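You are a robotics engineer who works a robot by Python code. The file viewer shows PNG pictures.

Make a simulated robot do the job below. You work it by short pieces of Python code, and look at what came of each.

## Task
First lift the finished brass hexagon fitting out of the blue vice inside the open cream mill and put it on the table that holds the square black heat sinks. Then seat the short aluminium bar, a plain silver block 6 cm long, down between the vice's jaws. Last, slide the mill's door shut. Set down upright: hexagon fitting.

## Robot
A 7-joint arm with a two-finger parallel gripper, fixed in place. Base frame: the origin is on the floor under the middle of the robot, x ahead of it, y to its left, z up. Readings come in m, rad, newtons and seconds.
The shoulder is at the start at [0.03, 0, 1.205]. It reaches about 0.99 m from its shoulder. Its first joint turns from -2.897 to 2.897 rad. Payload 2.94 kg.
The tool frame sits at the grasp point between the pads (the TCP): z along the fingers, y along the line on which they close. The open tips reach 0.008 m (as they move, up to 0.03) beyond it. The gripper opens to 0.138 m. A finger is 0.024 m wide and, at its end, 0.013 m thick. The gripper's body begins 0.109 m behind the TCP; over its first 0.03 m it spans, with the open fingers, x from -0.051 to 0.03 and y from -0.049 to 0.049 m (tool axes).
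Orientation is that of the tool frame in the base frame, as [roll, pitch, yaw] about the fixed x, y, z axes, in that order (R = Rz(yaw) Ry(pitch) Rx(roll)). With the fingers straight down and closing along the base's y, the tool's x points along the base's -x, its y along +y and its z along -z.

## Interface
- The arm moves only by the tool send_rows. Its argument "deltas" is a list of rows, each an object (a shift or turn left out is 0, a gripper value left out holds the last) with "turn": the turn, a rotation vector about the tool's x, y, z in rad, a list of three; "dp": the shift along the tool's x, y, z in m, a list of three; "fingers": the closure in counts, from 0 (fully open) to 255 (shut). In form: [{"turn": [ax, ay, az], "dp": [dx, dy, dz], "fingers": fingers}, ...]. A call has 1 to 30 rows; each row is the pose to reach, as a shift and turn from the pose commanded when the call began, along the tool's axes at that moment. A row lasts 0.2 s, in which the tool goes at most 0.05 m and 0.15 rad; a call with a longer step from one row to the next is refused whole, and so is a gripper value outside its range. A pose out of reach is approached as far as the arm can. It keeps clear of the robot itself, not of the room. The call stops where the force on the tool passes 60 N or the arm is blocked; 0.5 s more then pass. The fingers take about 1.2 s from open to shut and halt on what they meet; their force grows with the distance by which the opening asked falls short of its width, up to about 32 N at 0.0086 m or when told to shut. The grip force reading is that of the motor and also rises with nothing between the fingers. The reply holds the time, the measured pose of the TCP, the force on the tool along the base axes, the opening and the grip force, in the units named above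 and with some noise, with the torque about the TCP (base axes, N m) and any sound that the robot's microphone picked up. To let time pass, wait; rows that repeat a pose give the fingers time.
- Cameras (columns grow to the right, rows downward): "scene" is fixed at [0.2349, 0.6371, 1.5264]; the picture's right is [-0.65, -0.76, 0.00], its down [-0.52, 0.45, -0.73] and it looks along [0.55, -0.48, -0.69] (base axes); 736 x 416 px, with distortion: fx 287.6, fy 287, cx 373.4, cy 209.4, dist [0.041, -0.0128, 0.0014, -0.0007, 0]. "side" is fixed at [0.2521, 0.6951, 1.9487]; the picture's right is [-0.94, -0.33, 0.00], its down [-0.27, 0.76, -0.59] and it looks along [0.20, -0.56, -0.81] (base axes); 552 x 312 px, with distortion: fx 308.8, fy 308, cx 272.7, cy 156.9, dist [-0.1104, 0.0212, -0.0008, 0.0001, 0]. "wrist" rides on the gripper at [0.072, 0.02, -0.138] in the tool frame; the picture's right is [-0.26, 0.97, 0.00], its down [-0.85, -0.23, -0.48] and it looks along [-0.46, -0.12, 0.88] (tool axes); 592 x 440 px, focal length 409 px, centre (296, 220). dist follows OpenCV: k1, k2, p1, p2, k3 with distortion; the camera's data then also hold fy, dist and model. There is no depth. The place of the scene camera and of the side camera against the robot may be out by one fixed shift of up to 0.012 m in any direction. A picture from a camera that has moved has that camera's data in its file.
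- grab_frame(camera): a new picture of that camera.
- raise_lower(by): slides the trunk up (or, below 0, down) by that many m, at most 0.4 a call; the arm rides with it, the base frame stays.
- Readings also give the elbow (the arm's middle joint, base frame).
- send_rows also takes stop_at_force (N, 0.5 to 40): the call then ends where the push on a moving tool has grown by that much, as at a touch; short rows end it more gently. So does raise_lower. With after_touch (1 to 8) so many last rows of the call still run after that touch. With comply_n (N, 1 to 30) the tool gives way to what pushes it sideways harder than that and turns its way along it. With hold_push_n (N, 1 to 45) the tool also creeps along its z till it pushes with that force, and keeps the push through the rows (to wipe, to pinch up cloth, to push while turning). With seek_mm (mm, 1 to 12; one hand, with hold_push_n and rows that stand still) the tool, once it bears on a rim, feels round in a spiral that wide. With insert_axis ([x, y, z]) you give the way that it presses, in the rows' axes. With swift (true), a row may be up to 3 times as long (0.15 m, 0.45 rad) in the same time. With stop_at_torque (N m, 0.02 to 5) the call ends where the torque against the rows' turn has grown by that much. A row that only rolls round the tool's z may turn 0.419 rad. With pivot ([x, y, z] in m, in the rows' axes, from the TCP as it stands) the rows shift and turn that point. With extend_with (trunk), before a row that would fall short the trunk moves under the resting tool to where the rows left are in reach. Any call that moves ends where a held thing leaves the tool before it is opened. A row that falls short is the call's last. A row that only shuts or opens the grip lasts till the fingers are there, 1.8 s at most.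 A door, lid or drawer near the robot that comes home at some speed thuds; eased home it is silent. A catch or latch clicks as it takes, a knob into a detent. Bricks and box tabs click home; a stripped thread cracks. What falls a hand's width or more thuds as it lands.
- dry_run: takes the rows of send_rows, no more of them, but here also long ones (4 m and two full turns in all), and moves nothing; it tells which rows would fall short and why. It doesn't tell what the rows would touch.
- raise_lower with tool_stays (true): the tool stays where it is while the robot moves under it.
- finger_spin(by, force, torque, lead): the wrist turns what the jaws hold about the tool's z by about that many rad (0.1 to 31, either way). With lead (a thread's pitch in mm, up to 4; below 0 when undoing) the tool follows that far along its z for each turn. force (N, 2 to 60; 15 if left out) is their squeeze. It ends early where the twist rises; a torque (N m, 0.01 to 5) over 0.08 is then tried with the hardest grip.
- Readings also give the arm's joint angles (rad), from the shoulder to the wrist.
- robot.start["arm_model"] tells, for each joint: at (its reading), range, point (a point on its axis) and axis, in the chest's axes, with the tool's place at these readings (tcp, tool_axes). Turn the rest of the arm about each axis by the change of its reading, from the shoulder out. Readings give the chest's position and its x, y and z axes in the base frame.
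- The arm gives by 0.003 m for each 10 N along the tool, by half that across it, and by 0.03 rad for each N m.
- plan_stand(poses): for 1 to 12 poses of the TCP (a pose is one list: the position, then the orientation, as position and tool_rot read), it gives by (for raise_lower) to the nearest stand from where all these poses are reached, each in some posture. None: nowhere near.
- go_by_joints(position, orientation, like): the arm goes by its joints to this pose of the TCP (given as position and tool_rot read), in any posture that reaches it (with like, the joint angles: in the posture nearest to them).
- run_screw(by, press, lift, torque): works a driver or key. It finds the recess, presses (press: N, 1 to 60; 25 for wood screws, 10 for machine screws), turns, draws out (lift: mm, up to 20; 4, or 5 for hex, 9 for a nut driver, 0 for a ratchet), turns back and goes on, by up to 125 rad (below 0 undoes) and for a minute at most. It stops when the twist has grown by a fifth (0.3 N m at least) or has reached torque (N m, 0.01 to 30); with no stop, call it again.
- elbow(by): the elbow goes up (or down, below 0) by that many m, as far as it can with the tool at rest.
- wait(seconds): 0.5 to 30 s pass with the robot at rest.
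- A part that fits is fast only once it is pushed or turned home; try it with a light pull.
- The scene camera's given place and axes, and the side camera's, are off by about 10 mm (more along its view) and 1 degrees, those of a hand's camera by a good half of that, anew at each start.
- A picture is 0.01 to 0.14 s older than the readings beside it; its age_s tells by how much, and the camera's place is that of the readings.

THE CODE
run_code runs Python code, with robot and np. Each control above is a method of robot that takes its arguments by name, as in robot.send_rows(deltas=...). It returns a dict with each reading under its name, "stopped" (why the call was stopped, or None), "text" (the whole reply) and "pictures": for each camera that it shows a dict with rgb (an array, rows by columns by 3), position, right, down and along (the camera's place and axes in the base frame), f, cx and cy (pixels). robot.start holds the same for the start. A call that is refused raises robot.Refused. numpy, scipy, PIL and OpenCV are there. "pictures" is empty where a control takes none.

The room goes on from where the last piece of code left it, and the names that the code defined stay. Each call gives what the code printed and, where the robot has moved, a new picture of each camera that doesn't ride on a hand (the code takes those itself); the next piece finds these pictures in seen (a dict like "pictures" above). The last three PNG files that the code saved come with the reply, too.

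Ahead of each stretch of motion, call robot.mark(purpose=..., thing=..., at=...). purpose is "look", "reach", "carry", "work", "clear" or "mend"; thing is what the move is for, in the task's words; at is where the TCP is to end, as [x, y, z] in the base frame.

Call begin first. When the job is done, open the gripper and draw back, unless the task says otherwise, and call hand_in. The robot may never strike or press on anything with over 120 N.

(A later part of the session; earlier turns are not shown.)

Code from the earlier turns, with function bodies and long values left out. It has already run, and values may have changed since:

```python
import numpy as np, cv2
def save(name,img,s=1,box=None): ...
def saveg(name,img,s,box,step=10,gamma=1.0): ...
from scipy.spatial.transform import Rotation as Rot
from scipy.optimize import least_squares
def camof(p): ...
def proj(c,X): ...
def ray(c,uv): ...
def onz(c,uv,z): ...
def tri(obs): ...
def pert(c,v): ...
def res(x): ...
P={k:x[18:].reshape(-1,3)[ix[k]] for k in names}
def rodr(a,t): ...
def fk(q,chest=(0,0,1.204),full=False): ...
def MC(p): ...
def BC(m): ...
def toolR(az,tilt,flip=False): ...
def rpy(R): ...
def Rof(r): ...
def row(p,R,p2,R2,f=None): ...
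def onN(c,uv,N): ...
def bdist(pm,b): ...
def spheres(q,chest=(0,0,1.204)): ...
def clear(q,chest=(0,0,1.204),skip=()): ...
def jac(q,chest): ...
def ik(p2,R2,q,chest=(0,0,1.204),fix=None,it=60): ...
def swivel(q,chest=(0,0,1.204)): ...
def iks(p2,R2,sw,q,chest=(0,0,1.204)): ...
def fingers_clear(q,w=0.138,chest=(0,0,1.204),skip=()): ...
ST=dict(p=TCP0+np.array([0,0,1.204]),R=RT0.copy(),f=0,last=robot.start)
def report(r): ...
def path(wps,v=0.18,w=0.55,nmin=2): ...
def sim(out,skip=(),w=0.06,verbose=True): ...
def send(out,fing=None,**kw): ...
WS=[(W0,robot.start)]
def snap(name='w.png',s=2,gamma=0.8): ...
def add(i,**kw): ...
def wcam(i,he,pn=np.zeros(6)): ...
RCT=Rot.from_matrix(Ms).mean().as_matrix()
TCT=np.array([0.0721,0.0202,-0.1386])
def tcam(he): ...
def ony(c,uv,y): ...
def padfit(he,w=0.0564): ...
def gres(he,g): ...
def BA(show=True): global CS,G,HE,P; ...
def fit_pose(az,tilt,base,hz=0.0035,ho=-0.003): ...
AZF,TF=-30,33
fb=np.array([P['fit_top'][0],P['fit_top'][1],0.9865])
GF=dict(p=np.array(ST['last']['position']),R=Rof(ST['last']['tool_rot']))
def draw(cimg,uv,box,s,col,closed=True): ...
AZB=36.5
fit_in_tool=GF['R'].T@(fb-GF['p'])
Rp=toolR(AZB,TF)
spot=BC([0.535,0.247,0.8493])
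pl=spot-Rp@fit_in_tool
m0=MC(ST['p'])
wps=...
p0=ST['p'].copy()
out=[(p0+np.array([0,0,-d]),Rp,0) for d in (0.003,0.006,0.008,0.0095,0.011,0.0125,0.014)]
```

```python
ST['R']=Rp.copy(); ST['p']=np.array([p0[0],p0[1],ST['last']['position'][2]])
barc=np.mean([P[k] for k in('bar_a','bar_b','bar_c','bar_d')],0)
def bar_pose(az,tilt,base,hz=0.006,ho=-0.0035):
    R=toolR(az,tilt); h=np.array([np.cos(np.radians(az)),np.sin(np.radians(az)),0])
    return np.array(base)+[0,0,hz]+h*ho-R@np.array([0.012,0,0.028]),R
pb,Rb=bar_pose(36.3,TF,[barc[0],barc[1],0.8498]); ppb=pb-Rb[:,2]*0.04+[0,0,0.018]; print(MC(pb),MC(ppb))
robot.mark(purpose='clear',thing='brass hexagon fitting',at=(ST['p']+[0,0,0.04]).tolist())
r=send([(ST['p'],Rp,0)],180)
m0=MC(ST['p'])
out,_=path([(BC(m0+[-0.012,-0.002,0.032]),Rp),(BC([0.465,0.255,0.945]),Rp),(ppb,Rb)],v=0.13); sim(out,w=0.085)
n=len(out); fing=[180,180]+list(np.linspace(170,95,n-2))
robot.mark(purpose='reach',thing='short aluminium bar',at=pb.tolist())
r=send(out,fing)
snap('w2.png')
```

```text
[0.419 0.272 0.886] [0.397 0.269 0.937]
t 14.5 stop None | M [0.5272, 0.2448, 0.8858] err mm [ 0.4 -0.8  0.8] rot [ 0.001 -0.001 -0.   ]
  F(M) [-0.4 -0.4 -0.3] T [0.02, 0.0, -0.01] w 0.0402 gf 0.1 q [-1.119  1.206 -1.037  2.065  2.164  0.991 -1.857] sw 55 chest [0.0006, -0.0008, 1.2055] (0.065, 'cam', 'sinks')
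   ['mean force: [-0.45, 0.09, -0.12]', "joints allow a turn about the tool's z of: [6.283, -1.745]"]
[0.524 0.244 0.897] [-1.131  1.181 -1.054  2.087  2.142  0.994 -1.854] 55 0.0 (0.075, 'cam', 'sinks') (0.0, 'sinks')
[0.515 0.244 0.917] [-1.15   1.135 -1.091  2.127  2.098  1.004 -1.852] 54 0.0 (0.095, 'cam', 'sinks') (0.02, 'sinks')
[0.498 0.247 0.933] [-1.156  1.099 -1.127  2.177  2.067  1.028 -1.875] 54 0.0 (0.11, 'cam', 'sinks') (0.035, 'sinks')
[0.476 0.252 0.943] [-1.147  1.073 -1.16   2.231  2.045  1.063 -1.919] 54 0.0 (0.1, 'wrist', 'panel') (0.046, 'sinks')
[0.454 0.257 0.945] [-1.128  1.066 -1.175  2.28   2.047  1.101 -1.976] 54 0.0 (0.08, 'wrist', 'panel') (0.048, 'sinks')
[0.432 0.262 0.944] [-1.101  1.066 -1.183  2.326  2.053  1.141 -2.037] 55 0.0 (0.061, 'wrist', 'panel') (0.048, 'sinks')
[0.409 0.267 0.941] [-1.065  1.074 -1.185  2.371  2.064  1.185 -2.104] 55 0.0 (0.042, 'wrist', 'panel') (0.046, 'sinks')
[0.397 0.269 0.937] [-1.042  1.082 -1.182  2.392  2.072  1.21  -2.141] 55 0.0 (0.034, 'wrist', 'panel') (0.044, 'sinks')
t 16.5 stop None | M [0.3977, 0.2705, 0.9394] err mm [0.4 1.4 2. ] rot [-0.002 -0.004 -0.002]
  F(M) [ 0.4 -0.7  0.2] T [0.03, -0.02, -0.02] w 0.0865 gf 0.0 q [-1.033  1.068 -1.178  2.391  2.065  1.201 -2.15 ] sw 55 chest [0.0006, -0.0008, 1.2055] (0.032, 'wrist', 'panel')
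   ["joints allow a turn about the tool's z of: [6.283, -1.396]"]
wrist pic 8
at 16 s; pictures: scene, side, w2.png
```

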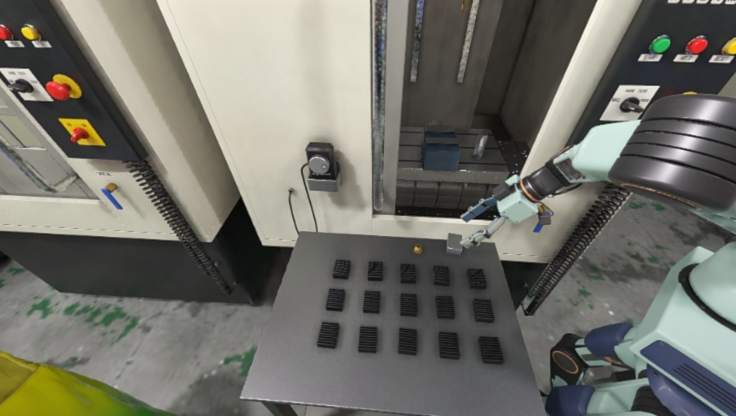

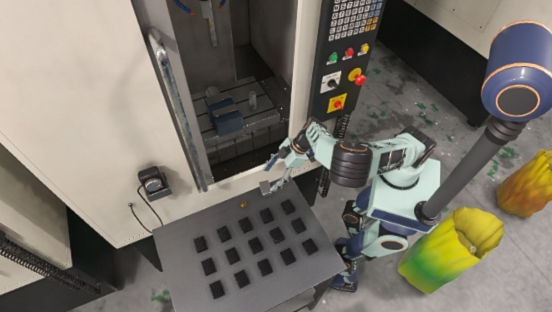

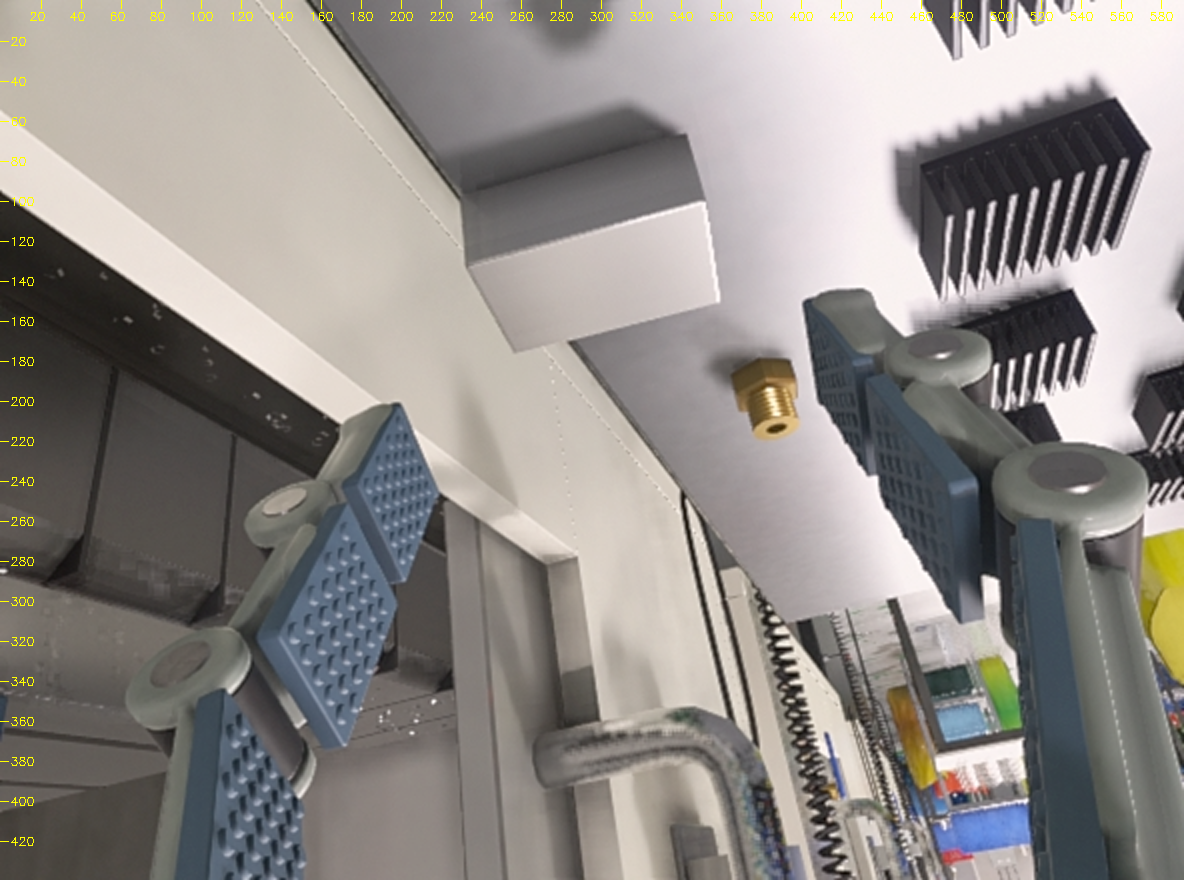

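```python
saveg('a.png',WS[8][0]['rgb'],7,(215,50,375,190),gamma=1)
saveg('b.png',WS[8][0]['rgb'],5,(210,250,420,440),gamma=1)
c=wcam(8,HE); print({k:proj(c,P[k])[0] for k in ['bar_a','bar_b','bar_c','bar_d','sill_l']})
```

```text
{'bar_a': array([350.733, 103.303]), 'bar_b': array([359.123, 152.784]), 'bar_c': array([255.995, 179.221]), 'bar_d': array([232.32 , 135.093]), 'sill_l': array([287.337, 281.685])}
at 16 s; pictures: a.png, b.png
```

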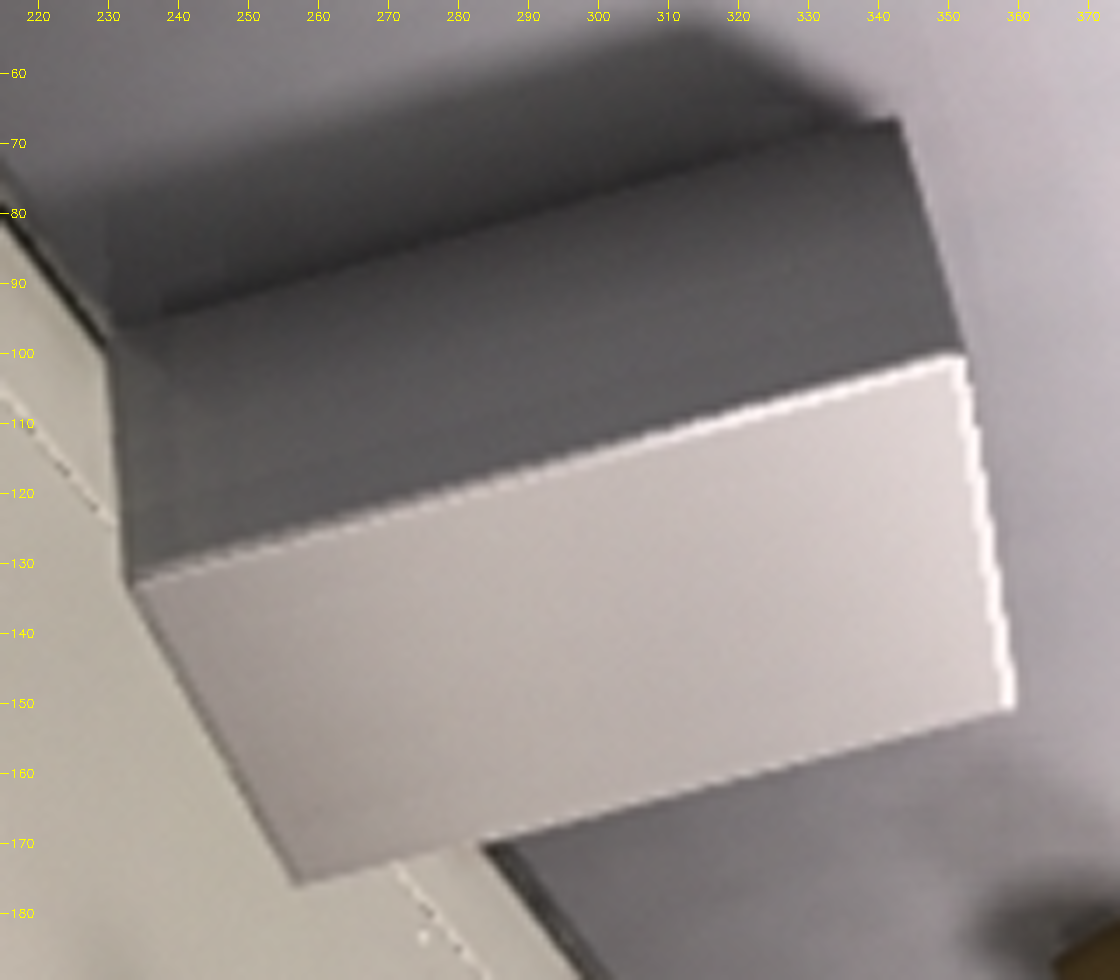

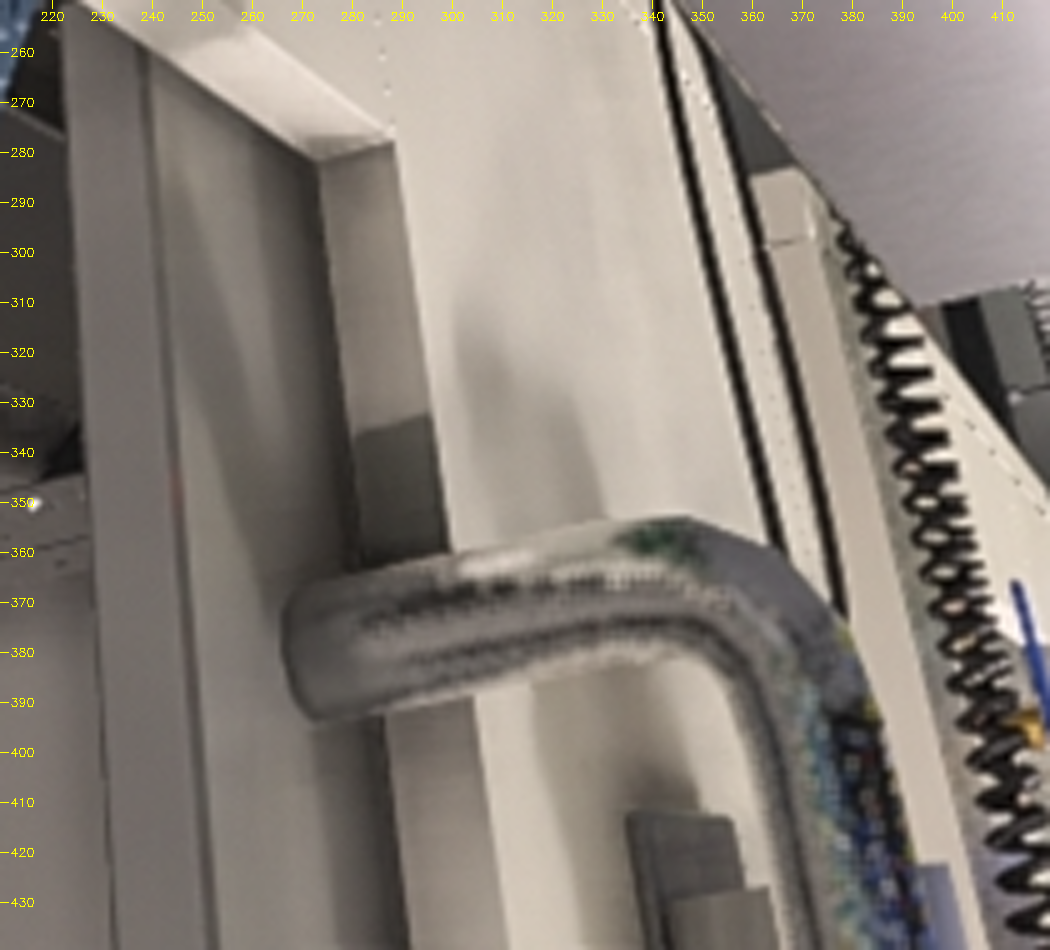

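```python
add(8,bar_a=(352.2,100.5),bar_b=(359.7,150.7),bar_c=(257,176.3),bar_d=(233,133),sill_l=(288.3,277.8))
add(7,bar_b=(180,59.3)); add(6,bar_b=(173.7,43))
BA(show=('bar','jaw','tab','sill','fit'))
c=CS[8]
B=[MC(P[k]) for k in('bar_a','bar_b','bar_c','bar_d')]
print('sides',[round(np.linalg.norm(B[i]-B[(i+1)%4]),4) for i in range(4)],'ang',np.degrees(np.arctan2(*(B[3]-B[0])[:2])),np.degrees(np.arctan2(*(B[2]-B[1])[:2])))
for z in (0.849,0.850,0.851): print(z,MC(onz(c,(343,66.3),z)).round(4).tolist(),MC(onz(c,(229.5,96.8),z)).round(4).tolist())
```

```text
HE [-0.004, -0.0037, 0.0016, 0.0041, -0.0021, 0.0003] sd [0.0003, 0.0007, 0.0009, 0.0018, 0.0019, 0.0013]
G [0.0118, 0.0325, 0.0278, 0.0067, 0.0003, 0.0132, 0.0422, -0.0081, 0.0133, 0.0431, -0.0484, 0.0828, -0.0292, 0.0013]
[-0.2  0.1 -0.4 -1.  -1.1  0.7  0.2  0.7  0.2  0.7  0.4 -0.2 -0.7 -0.5 -0.2  0.1 -0.1 -0.1 -0.8 -0.4  1.4 -1.6 -0.   0.1 -0.6  0.2 -0.1 -0.5  0.4 -0.1 -0.2  1.2 -0.2
 -0.2 -0.4  0.   0.   0.1 -0.  -0.1  0.4 -1.9  1.4  1.1 -0.8  0.5  2.6 -0.5 -0.3]
fit_top [0.4057, 0.6868, 1.0095] {0: [0.2, 0.3], 's': [0.1, 0.3], 'd': [-0.1, -0.1], 1: [-0.1, -0.2], 2: [-0.1, -0.1], 3: [0.0, 0.1]}
jaw1_bl [0.5061, 0.658, 0.9931] {0: [0.6, -0.1], 's': [0.2, 0.5], 'd': [-0.5, 0.1], 1: [-0.1, -0.7], 2: [-0.4, -0.3], 3: [0.1, 0.8]}
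jaw1_fl [0.5057, 0.6199, 0.9929] {0: [-0.5, 1.0], 's': [0.5, -0.5], 'd': [-0.8, -0.1], 1: [0.1, 0.5], 2: [0.3, 0.5], 3: [-0.1, -1.0]}
jaw2_fl [0.5057, 0.7052, 0.9932] {0: [0.2, 0.9], 's': [-0.3, -0.2], 'd': [-0.5, -1.2], 1: [-0.3, 0.1], 3: [-0.1, -0.5]}
bar_a [0.4104, 0.2413, 0.8755] {0: [-0.2, -0.1], 's': [-0.2, 0.7], 'd': [-0.5, 0.5], 8: [-0.0, 0.0]}
bar_b [0.4494, 0.2469, 0.8752] {0: [-0.1, 0.1], 's': [0.6, -0.1], 'd': [0.3, -0.4], 8: [0.0, -0.3], 7: [-0.0, 0.1], 6: [0.1, 0.0]}
bar_c [0.4407, 0.3052, 0.875] {0: [-0.1, -0.7], 's': [-0.2, -0.3], 'd': [-0.1, -0.2], 8: [-0.0, 0.2]}
bar_d [0.4019, 0.2991, 0.8754] {0: [0.2, 0.2], 's': [0.1, 0.1], 'd': [0.3, -0.2], 8: [-0.0, -0.1]}
tab_c [0.3015, 0.2985, 0.8508] {0: [0.0, -0.0], 's': [-0.3, -0.1], 'd': [0.5, -0.2]}
sill_r_in [0.2621, 0.4008, 0.844] {0: [-0.3, -0.6], 's': [-0.1, 0.4], 'd': [0.2, 0.1], 1: [0.4, 0.4]}
tab_fl [0.896, 0.2925, 0.8508] {'s': [0.3, -0.5], 'd': [-0.0, 1.8]}
sill_l [0.6788, 0.3795, 0.8437] {0: [-0.1, -0.6], 's': [-0.2, 0.1], 'd': [-0.6, 0.5], 1: [-0.1, -0.1], 8: [-0.2, 1.1]}
jaw1_br [0.3958, 0.6582, 0.9931] {0: [-0.1, -0.1], 1: [-0.1, -0.5], 2: [0.2, 0.1], 3: [-0.0, 0.1]}
jaw1_fr [0.3959, 0.6201, 0.993] {0: [0.1, 1.3], 1: [0.2, -0.3], 2: [-0.2, 0.1], 3: [-0.0, -0.0]}
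sides [np.float64(0.0394), np.float64(0.0589), np.float64(0.0393), np.float64(0.0584)] ang -8.409707596697675 -8.481438874702006
0.849 [0.4138, 0.2411, 0.849] [0.4038, 0.3, 0.849]
0.85 [0.4128, 0.2411, 0.85] [0.4029, 0.2996, 0.85]
0.851 [0.4119, 0.241, 0.851] [0.4021, 0.2992, 0.851]
at 16 s; pictures: none, as the robot has not moved
```

```python
barc=np.mean([P[k] for k in('bar_a','bar_b','bar_c','bar_d')],0); bb=np.array([barc[0],barc[1],0.851])
pb,Rb=bar_pose(36.55,TF,bb,hz=0.0065); print(MC(pb))
robot.mark(purpose='reach',thing='short aluminium bar',at=pb.tolist())
out,_=path([(pb,Rb)],v=0.07); n=len(out)
r=send(out,np.linspace(97,112,n))
snap('w1.png')
if r['stopped'] is None and np.linalg.norm(r['contact_force'])<4:
    r=send([(pb,Rb,0)],255)
    snap('w2.png')
```

```text
[0.417 0.272 0.888]
t 17.9 stop None | M [0.4158, 0.2719, 0.8893] err mm [-1.2  0.   1.8] rot [-0.002 -0.002  0.003]
  F(M) [ 0.4  0.1 -0.2] T [-0.02, 0.0, -0.01] w 0.0775 gf 0.0 q [-0.988  1.182 -1.054  2.314  2.203  1.194 -2.164] sw 56 chest [0.0006, -0.0008, 1.206] (0.041, 'wrist', 'panel')
   ["joints allow a turn about the tool's z of: [6.283, -1.396]"]
wrist pic 9
t 18.9 stop None | M [0.4158, 0.2717, 0.8893] err mm [-1.2 -0.1  1.8] rot [-0.004 -0.002  0.003]
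  F(M) [-0.6 -0.1  0.7] T [0.02, -0.02, -0.02] w 0.0603 gf 31.3 q [-0.988  1.182 -1.054  2.313  2.201  1.196 -2.164] sw 56 chest [0.0006, -0.0008, 1.2059] (0.041, 'wrist', 'panel')
   ['mean force: [0.42, 0.05, 0.02]', "joints allow a turn about the tool's z of: [6.283, -1.396]"]
wrist pic 10
at 19 s; pictures: scene, side, w1.png, w2.png
```

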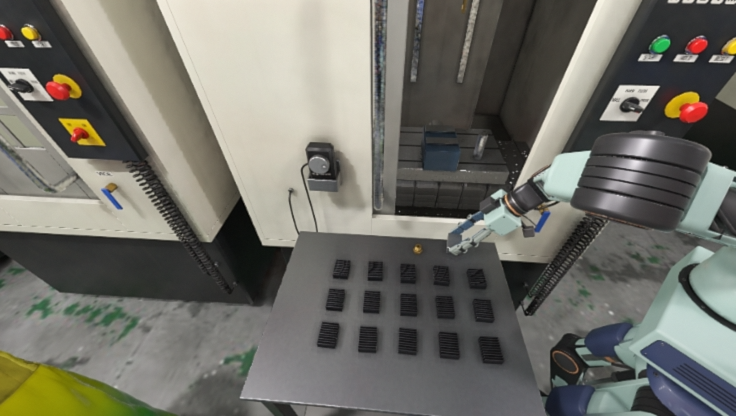

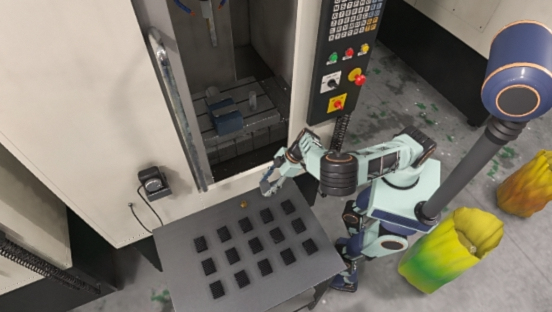

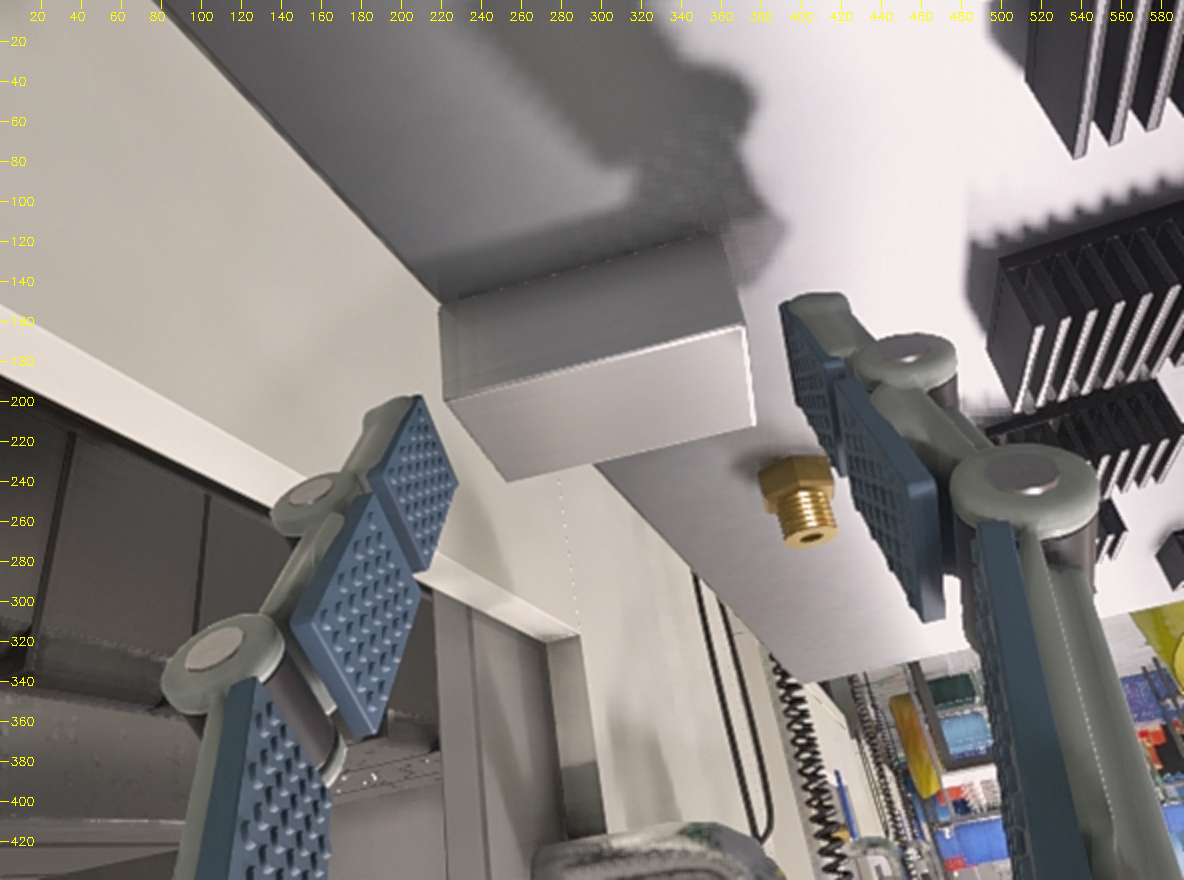

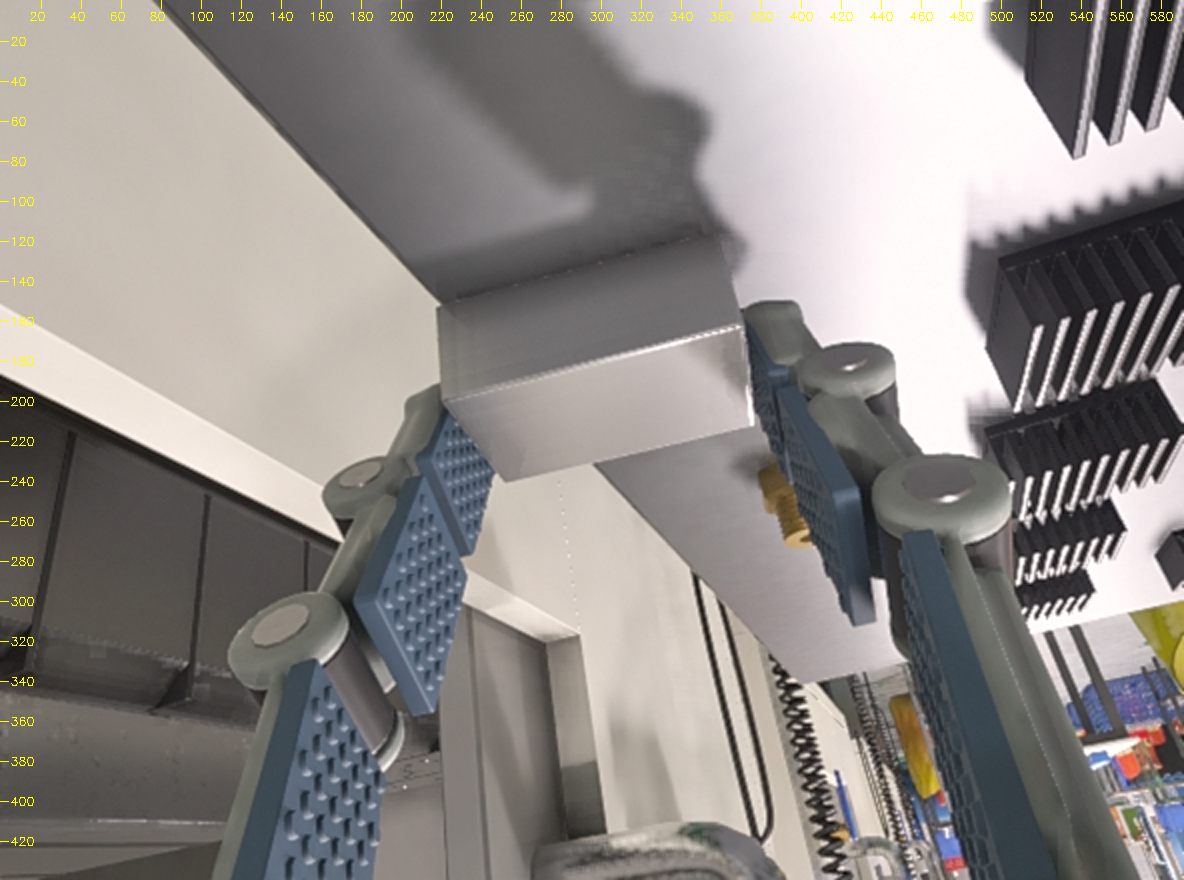

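```python
GB=dict(p=np.array(ST['last']['position']),R=Rof(ST['last']['tool_rot']))
bar_in_tool=GB['R'].T@(bb-GB['p']); print(bar_in_tool)
Rv=toolR(-45,TF); seat=BC([0.451,0.6814,0.987]); pv=seat-Rv@bar_in_tool; print(MC(pv))
m0=MC(ST['p'])
wps=[(BC(m0+[0.004,0,0.035]),Rb),(BC([0.44,0.295,0.985]),toolR(20,TF)),(BC([0.462,0.40,1.06]),toolR(-18,TF)),(BC([0.457,0.54,1.085]),toolR(-42,TF)),(BC(MC(pv)+[0,-0.022,0.05]),Rv),(pv+[0,0,0.022],Rv)]
out,s_=path(wps,v=0.15,w=0.5); print(len(out)); qe=sim(out,w=0.06)
q,_=ik(pv,Rv,qe); print(clear(q))
print(robot.dry_run(deltas=[row(ST['p'],ST['R'],o[0],o[1]) for o in out])['text'])
```

```text
[ 0.013 -0.     0.037]
[0.451 0.672 1.025]
22
[0.418 0.272 0.903] [-1.007  1.153 -1.082  2.318  2.166  1.183 -2.143] 56 0.0 (0.044, 'wrist', 'panel') (0.025, 'sinks')
[0.422 0.272 0.93 ] [-1.041  1.091 -1.142  2.324  2.088  1.159 -2.093] 55 0.0 (0.047, 'wrist', 'panel') (0.044, 'sinks')
[0.429 0.278 0.953] [-1.092  1.036 -1.193  2.323  2.04   1.087 -1.975] 53 0.0 (0.057, 'wrist', 'panel') (0.067, 'sinks')
[0.436 0.288 0.973] [-1.151  0.991 -1.238  2.311  2.     0.983 -1.809] 52 0.0 (0.072, 'wrist', 'panel') (0.091, 'sinks')
[0.441 0.298 0.989] [-1.191  0.96  -1.271  2.289  1.95   0.895 -1.654] 52 0.0 (0.083, 'wrist', 'panel') (0.111, 'sinks')
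[0.446 0.309 1.003] [-1.217  0.938 -1.296  2.258  1.887  0.821 -1.503] 51 0.0 (0.093, 'wrist', 'panel') (0.117, 'jamb')
[0.45  0.322 1.016] [-1.231  0.925 -1.315  2.218  1.808  0.755 -1.337] 51 0.0 (0.103, 'wrist', 'panel') (0.117, 'jamb')
[0.454 0.337 1.028] [-1.235  0.923 -1.33   2.17   1.715  0.705 -1.157] 51 0.0 (0.108, 'wrist', 'jamb') (0.118, 'jamb')
[0.458 0.353 1.039] [-1.227  0.935 -1.347  2.115  1.613  0.677 -0.967] 52 0.0 (0.11, 'wrist', 'jamb') (0.111, 'door')
[0.46  0.37  1.048] [-1.211  0.963 -1.367  2.054  1.515  0.675 -0.779] 55 0.0 (0.112, 'wrist', 'jamb') (0.096, 'door')
[0.462 0.389 1.056] [-1.184  1.003 -1.39   1.989  1.43   0.695 -0.604] 57 0.0 (0.113, 'wrist', 'jamb') (0.085, 'door')
[0.462 0.409 1.063] [-1.147  1.05  -1.415  1.919  1.361  0.73  -0.444] 61 0.0 (0.113, 'wrist', 'jamb') (0.079, 'door')
[0.461 0.435 1.07 ] [-1.091  1.103 -1.44   1.832  1.296  0.78  -0.279] 64 0.0 (0.113, 'wrist', 'jamb') (0.078, 'door')
[0.46  0.464 1.077] [-1.017  1.157 -1.463  1.727  1.24   0.838 -0.122] 68 0.0 (0.103, 'hand', 'door') (0.084, 'door')
[0.459 0.495 1.082] [-0.932  1.203 -1.48   1.613  1.199  0.895  0.01 ] 71 0.0 (0.097, 'hand', 'door') (0.088, 'door')
[0.458 0.526 1.085] [-0.842  1.236 -1.486  1.502  1.176  0.94   0.101] 73 0.0 (0.094, 'wrist', 'door') (0.082, 'vice')
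[0.456 0.556 1.085] [-0.754  1.257 -1.479  1.402  1.169  0.965  0.142] 74 0.0 (0.09, 'wrist', 'door') (0.073, 'vice')
[0.454 0.587 1.084] [-0.66   1.279 -1.469  1.293  1.166  0.988  0.178] 75 0.0 (0.09, 'wrist', 'door') (0.069, 'vice')
[0.452 0.617 1.081] [-0.565  1.302 -1.46   1.176  1.164  1.009  0.215] 76 0.0 (0.072, 'wrist', 'head') (0.067, 'vice')
[0.451 0.644 1.077] [-0.478  1.326 -1.452  1.061  1.164  1.027  0.251] 77 0.0 (0.061, 'wrist', 'head') (0.063, 'vice')
[0.451 0.664 1.062] [-0.41   1.359 -1.438  0.972  1.172  1.024  0.278] 78 0.0 (0.067, 'wrist', 'head') (0.048, 'vice')
[0.451 0.672 1.047] [-0.384  1.383 -1.428  0.939  1.179  1.011  0.289] 78 0.0 (0.079, 'wrist', 'head') (0.033, 'vice')
(0.095, 'cam', 'vice')
every row is in reach
at 19 s; pictures: scene, side
```

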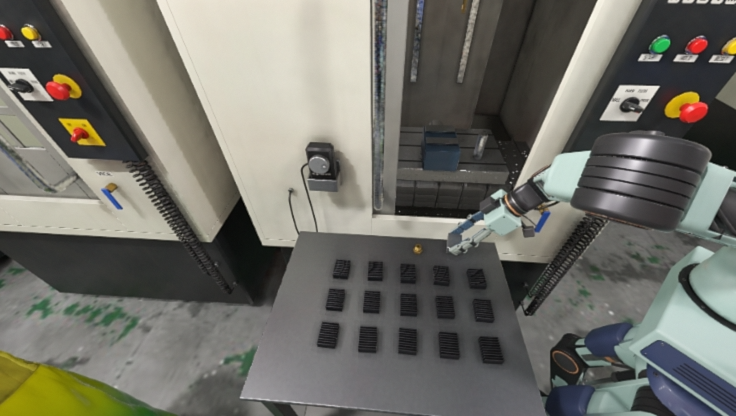

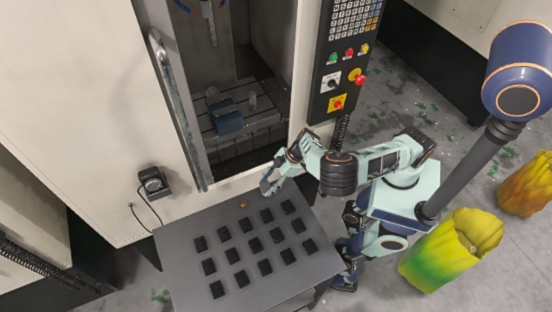

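```python
wps[-2]=(BC(MC(pv)+[0,-0.02,0.045]),Rv); wps[-1]=(pv+[0,0,0.016],Rv)
out,s_=path(wps,v=0.14,w=0.48); print(len(out))
out=[(ST['p']+np.array([0,0,0.005]),ST['R'],0)]+out
robot.mark(purpose='carry',thing='short aluminium bar',at=pv.tolist())
r=send(out,255)
snap('w2.png')
```

```text
23
t 24.3 stop None | M [0.4525, 0.6748, 1.0407] err mm [ 1.4  3.2 -0.6] rot [-0.003 -0.    -0.003]
  F(M) [ 0.7  0.  -2.3] T [-0.02, -0.03, -0.03] w 0.0603 gf 31.6 q [-0.374  1.381 -1.417  0.925  1.173  1.007  0.291] sw 77 chest [0.0001, -0.0008, 1.2009] (0.084, 'wrist', 'head')
   ["joints allow a turn about the tool's z of: [2.618, -3.491]"]
wrist pic 11
at 24 s; pictures: scene, side, w2.png
```

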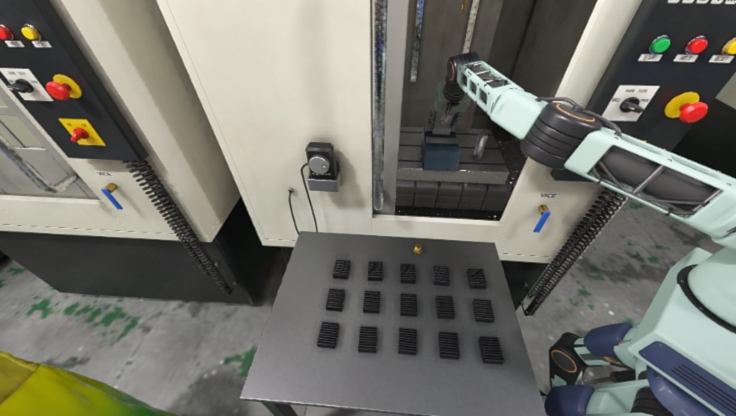

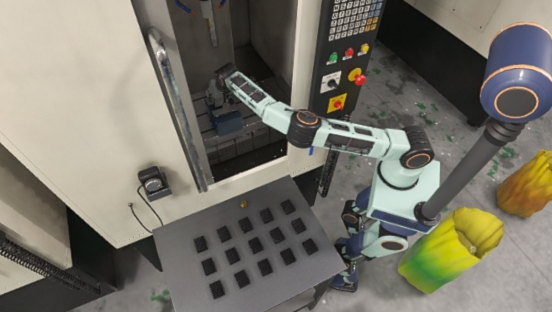

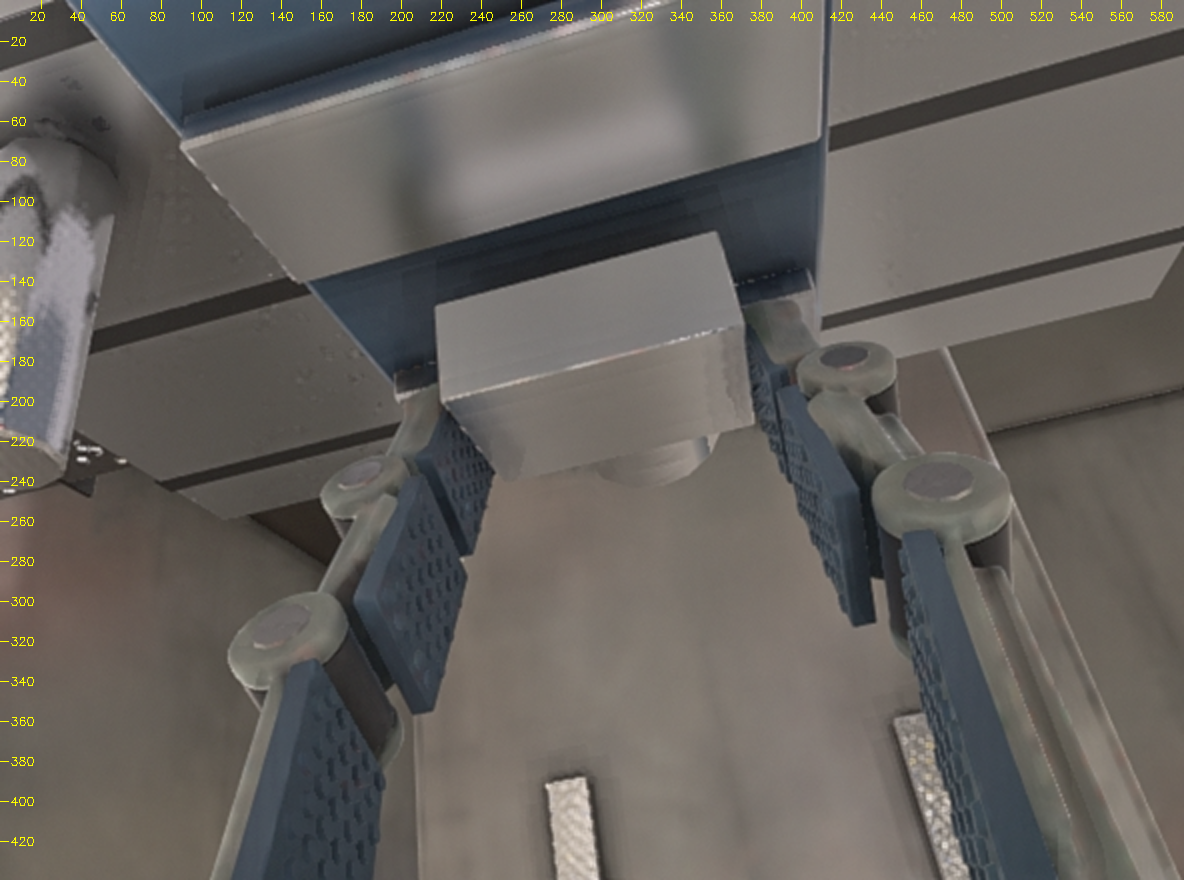

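```python
def tool_from_pic(p_):
    c=camof(p_); R=c['R'].T@RCT; return c['C']-R@TCT,R
for i in (9,10,11):
    pt,Rt=tool_from_pic(WS[i][0]); print(i,MC(pt).round(4).tolist(),MC(np.array(WS[i][1]['position'])).round(4).tolist())
for k in range(3):
    pt,Rt=tool_from_pic(robot.grab_frame(camera='wrist')['pictures']['wrist']); print(MC(pt).round(4).tolist(),Rot.from_matrix(Rv.T@Rt).as_rotvec())
print('cmd',MC(ST['p']).round(4).tolist())
saveg('a.png',WS[11][0]['rgb'],6,(80,55,270,250),gamma=0.8)
saveg('b.png',WS[11][0]['rgb'],6,(300,50,440,230),gamma=0.8)
c=wcam(11,HE); print({k:proj(c,P[k])[0] for k in ['jaw1_br','jaw1_fr','jaw1_bl','jaw2_fl']})
```

```text
9 [0.4164, 0.273, 0.8907] [0.4158, 0.2719, 0.8893]
10 [0.4163, 0.2729, 0.8907] [0.4158, 0.2717, 0.8893]
11 [0.4518, 0.6734, 1.0417] [0.4525, 0.6748, 1.0407]
[0.4518, 0.6734, 1.0417] [-0.007 -0.002 -0.002]
[0.4518, 0.6734, 1.0417] [-0.007 -0.002 -0.002]
[0.4518, 0.6734, 1.0417] [-0.007 -0.002 -0.002]
cmd [0.4511, 0.6716, 1.0413]
{'jaw1_br': array([151.602, 142.807]), 'jaw1_fr': array([94.228, 74.173]), 'jaw1_bl': array([412.357,  70.653]), 'jaw2_fl': array([408.632, 144.778])}
at 24 s; pictures: a.png, b.png
```

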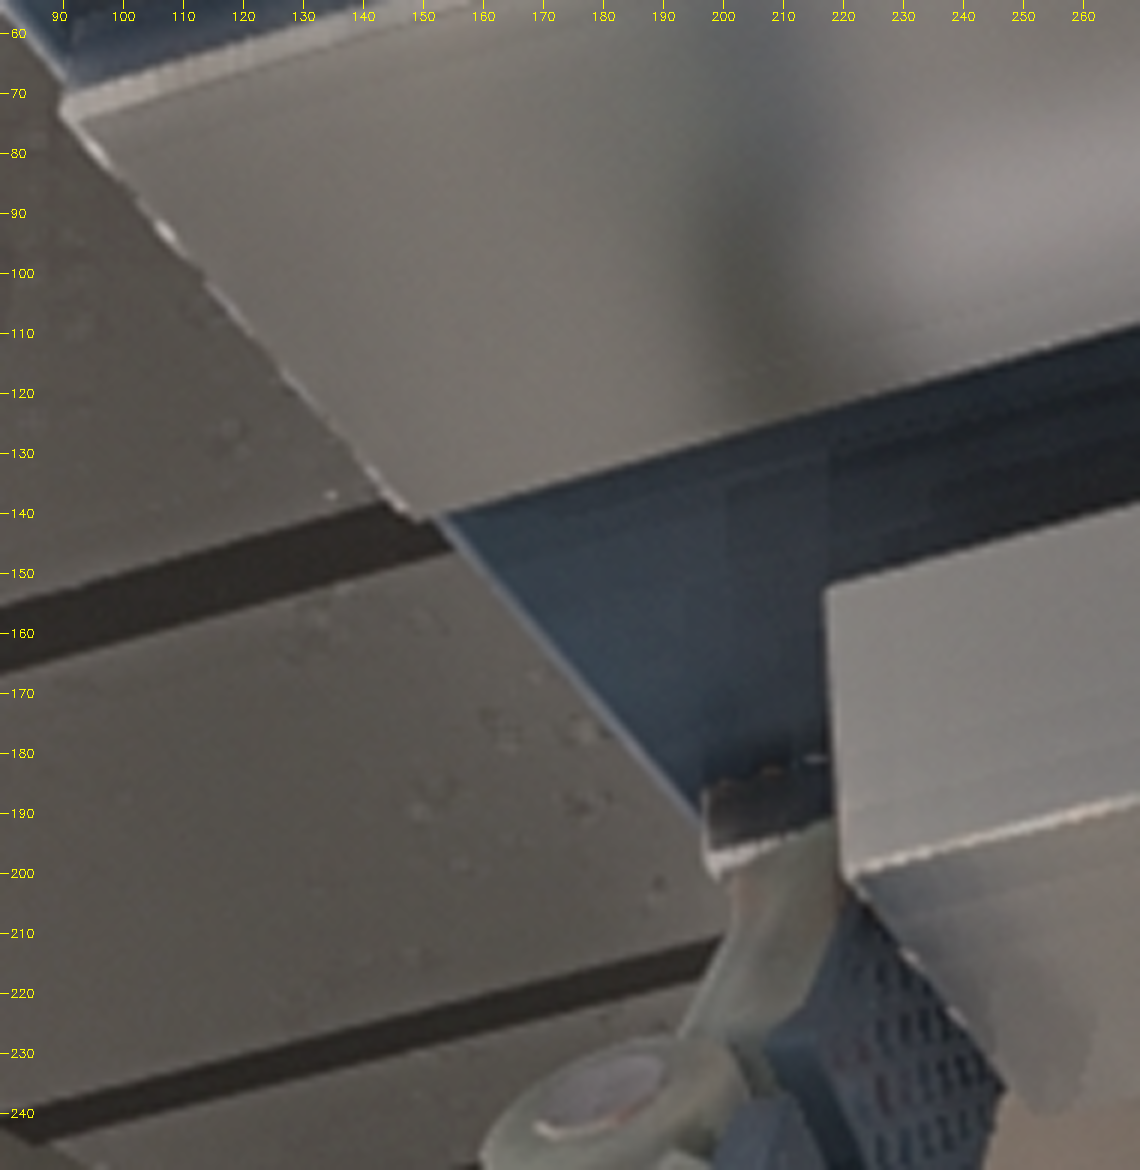

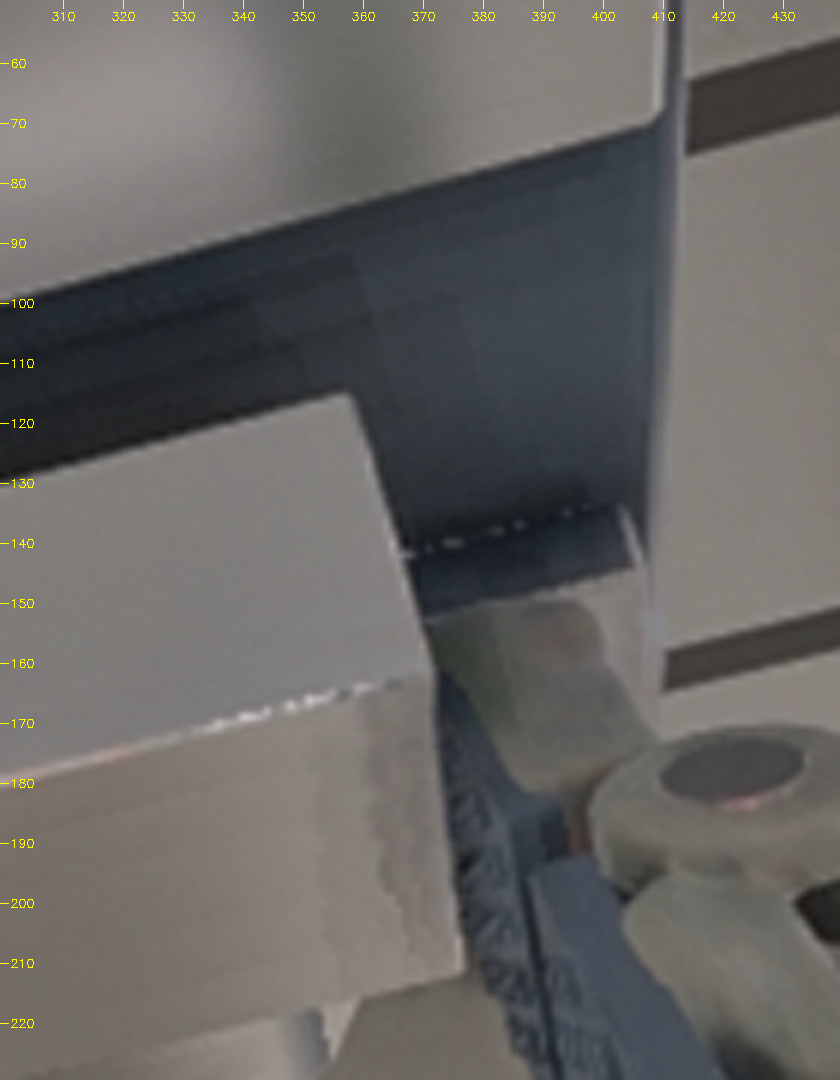

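```python
JP=[('jaw1_br',(147.7,141.7)),('jaw1_fr',(90.7,73.5)),('jaw1_bl',(409.7,69.3)),('jaw2_fl',(406.3,144.3))]
def camfix(i,JP):
    f=lambda v: np.r_[((proj(wcam(i,HE,v),[P[k] for k,_ in JP])-np.array([u for _,u in JP]))/0.8).ravel(),v[:3]/0.0012,v[3:]/0.003]
    s=least_squares(f,np.zeros(6)); print('cam corr',MC(s.x[:3]).round(4).tolist(),s.x[3:].round(4).tolist(),s.fun[:-6].round(1)); return wcam(i,HE,s.x)
c=camfix(11,JP)
BP=[((-1,-1,0),(217,152.3)),((1,-1,0),(358,114.8)),((-1,-1,1),(220,200)),((1,-1,1),(371.7,161.5)),((1,1,1),(376.7,211.5)),((-1,1,1),(253,240))]
def barfit(c,BP,L=0.0595,W=0.0397,H=0.0248):
    def pts(v): return BC(v[:3]+Rot.from_rotvec(v[3:6]).apply(np.array([[a*L/2,b*W/2,h*H] for (a,b,h),_ in BP])))
    s=least_squares(lambda v:np.r_[((proj(c,pts(v))-np.array([u for _,u in BP]))/0.7).ravel(),v[3:6]/0.02],[0.451,0.682,1.0,0,0,0]); return s.x,s.fun
for L,W,H in [(0.0595,0.0397,0.0248),(0.06,0.04,0.025),(0.059,0.0393,0.0245)]:
    v,f=barfit(c,BP,L,W,H); print(v.round(4).tolist(),f.round(1))
zj=P['jaw1_br'][2]
print('jaw2 top',[MC(onz(c,uv,zj)).round(4).tolist() for uv in [(198.5,198),(405.5,144.5)]],'foot',[MC(onz(c,uv,zj-0.006)).round(4).tolist() for uv in [(197,186),(402.5,133.5)]])
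print('jaw1',[MC(onz(c,uv,zj)).round(4).tolist() for uv in [(155,139.7),(269,108.5),(400,72)]])
# prediction from the grasp
pt,Rt=tool_from_pic(WS[10][0]); bt=Rt.T@(bb-pt); pt,Rt=tool_from_pic(WS[11][0]); print('from grasp',MC(pt+Rt@bt).round(4).tolist())
```

```text
cam corr [0.0008, 0.0006, 0.0002] [0.0004, -0.0012, -0.0005] [ 1.   0.5 -0.5 -0.5 -0.2  0.5  0.  -0.3]
[0.4532, 0.6851, 1.0013, -0.0026, -0.0051, -0.0076] [ 0.9 -2.2 -1.4 -2.1  1.4  0.7 -0.5  1.5 -0.1  0.5 -0.4  1.6 -0.1 -0.3 -0.4]
[0.453, 0.6863, 1.0003, -0.0023, -0.0052, -0.0077] [ 0.9 -2.2 -1.4 -2.1  1.4  0.7 -0.5  1.5 -0.   0.5 -0.4  1.6 -0.1 -0.3 -0.4]
[0.4533, 0.6837, 1.0023, -0.0022, -0.0054, -0.0079] [ 0.9 -2.  -1.3 -2.   1.3  0.6 -0.4  1.5  0.   0.4 -0.5  1.6 -0.1 -0.3 -0.4]
jaw2 top [[0.3967, 0.7062, 0.9931], [0.5054, 0.7056, 0.9931]] foot [[0.3971, 0.7038, 0.9871], [0.5055, 0.7043, 0.9871]]
jaw1 [[0.3989, 0.6579, 0.9931], [0.4489, 0.658, 0.9931], [0.5023, 0.6578, 0.9931]]
from grasp [0.4531, 0.6826, 1.002]
at 24 s; pictures: none, as the robot has not moved
```

```python
p0=ST['p'].copy(); sh=BC(np.array([-0.001,-0.0025,0]))
out=[(p0+sh*a+np.array([0,0,-d]),Rv,0) for a,d in ((0.6,0.002),(1,0.0045),(1,0.008),(1,0.011),(1,0.013),(1,0.0145),(1,0.016),(1,0.0175),(1,0.019))]
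r=send(out,255,stop_at_force=4)
pic=snap('w2.png'); pt,Rt=tool_from_pic(pic); print('bar base',MC(pt+Rt@bt).round(4).tolist())
```

```text
t 26.6 stop None | M [0.4518, 0.6701, 1.0246] err mm [1.7 0.9 2.3] rot [-0.003 -0.002 -0.002]
  F(M) [-0.6 -1.7  2. ] T [-0.03, -0.02, -0.02] w 0.0603 gf 31.1 q [-0.393  1.395 -1.396  0.965  1.178  0.97   0.278] sw 77 chest [-0.0002, -0.0007, 1.201] (0.094, 'cam', 'vice')
   ["joints allow a turn about the tool's z of: [2.618, -4.014]"]
wrist pic 12
bar base [0.4517, 0.6794, 0.985]
at 27 s; pictures: scene, side, w2.png
```

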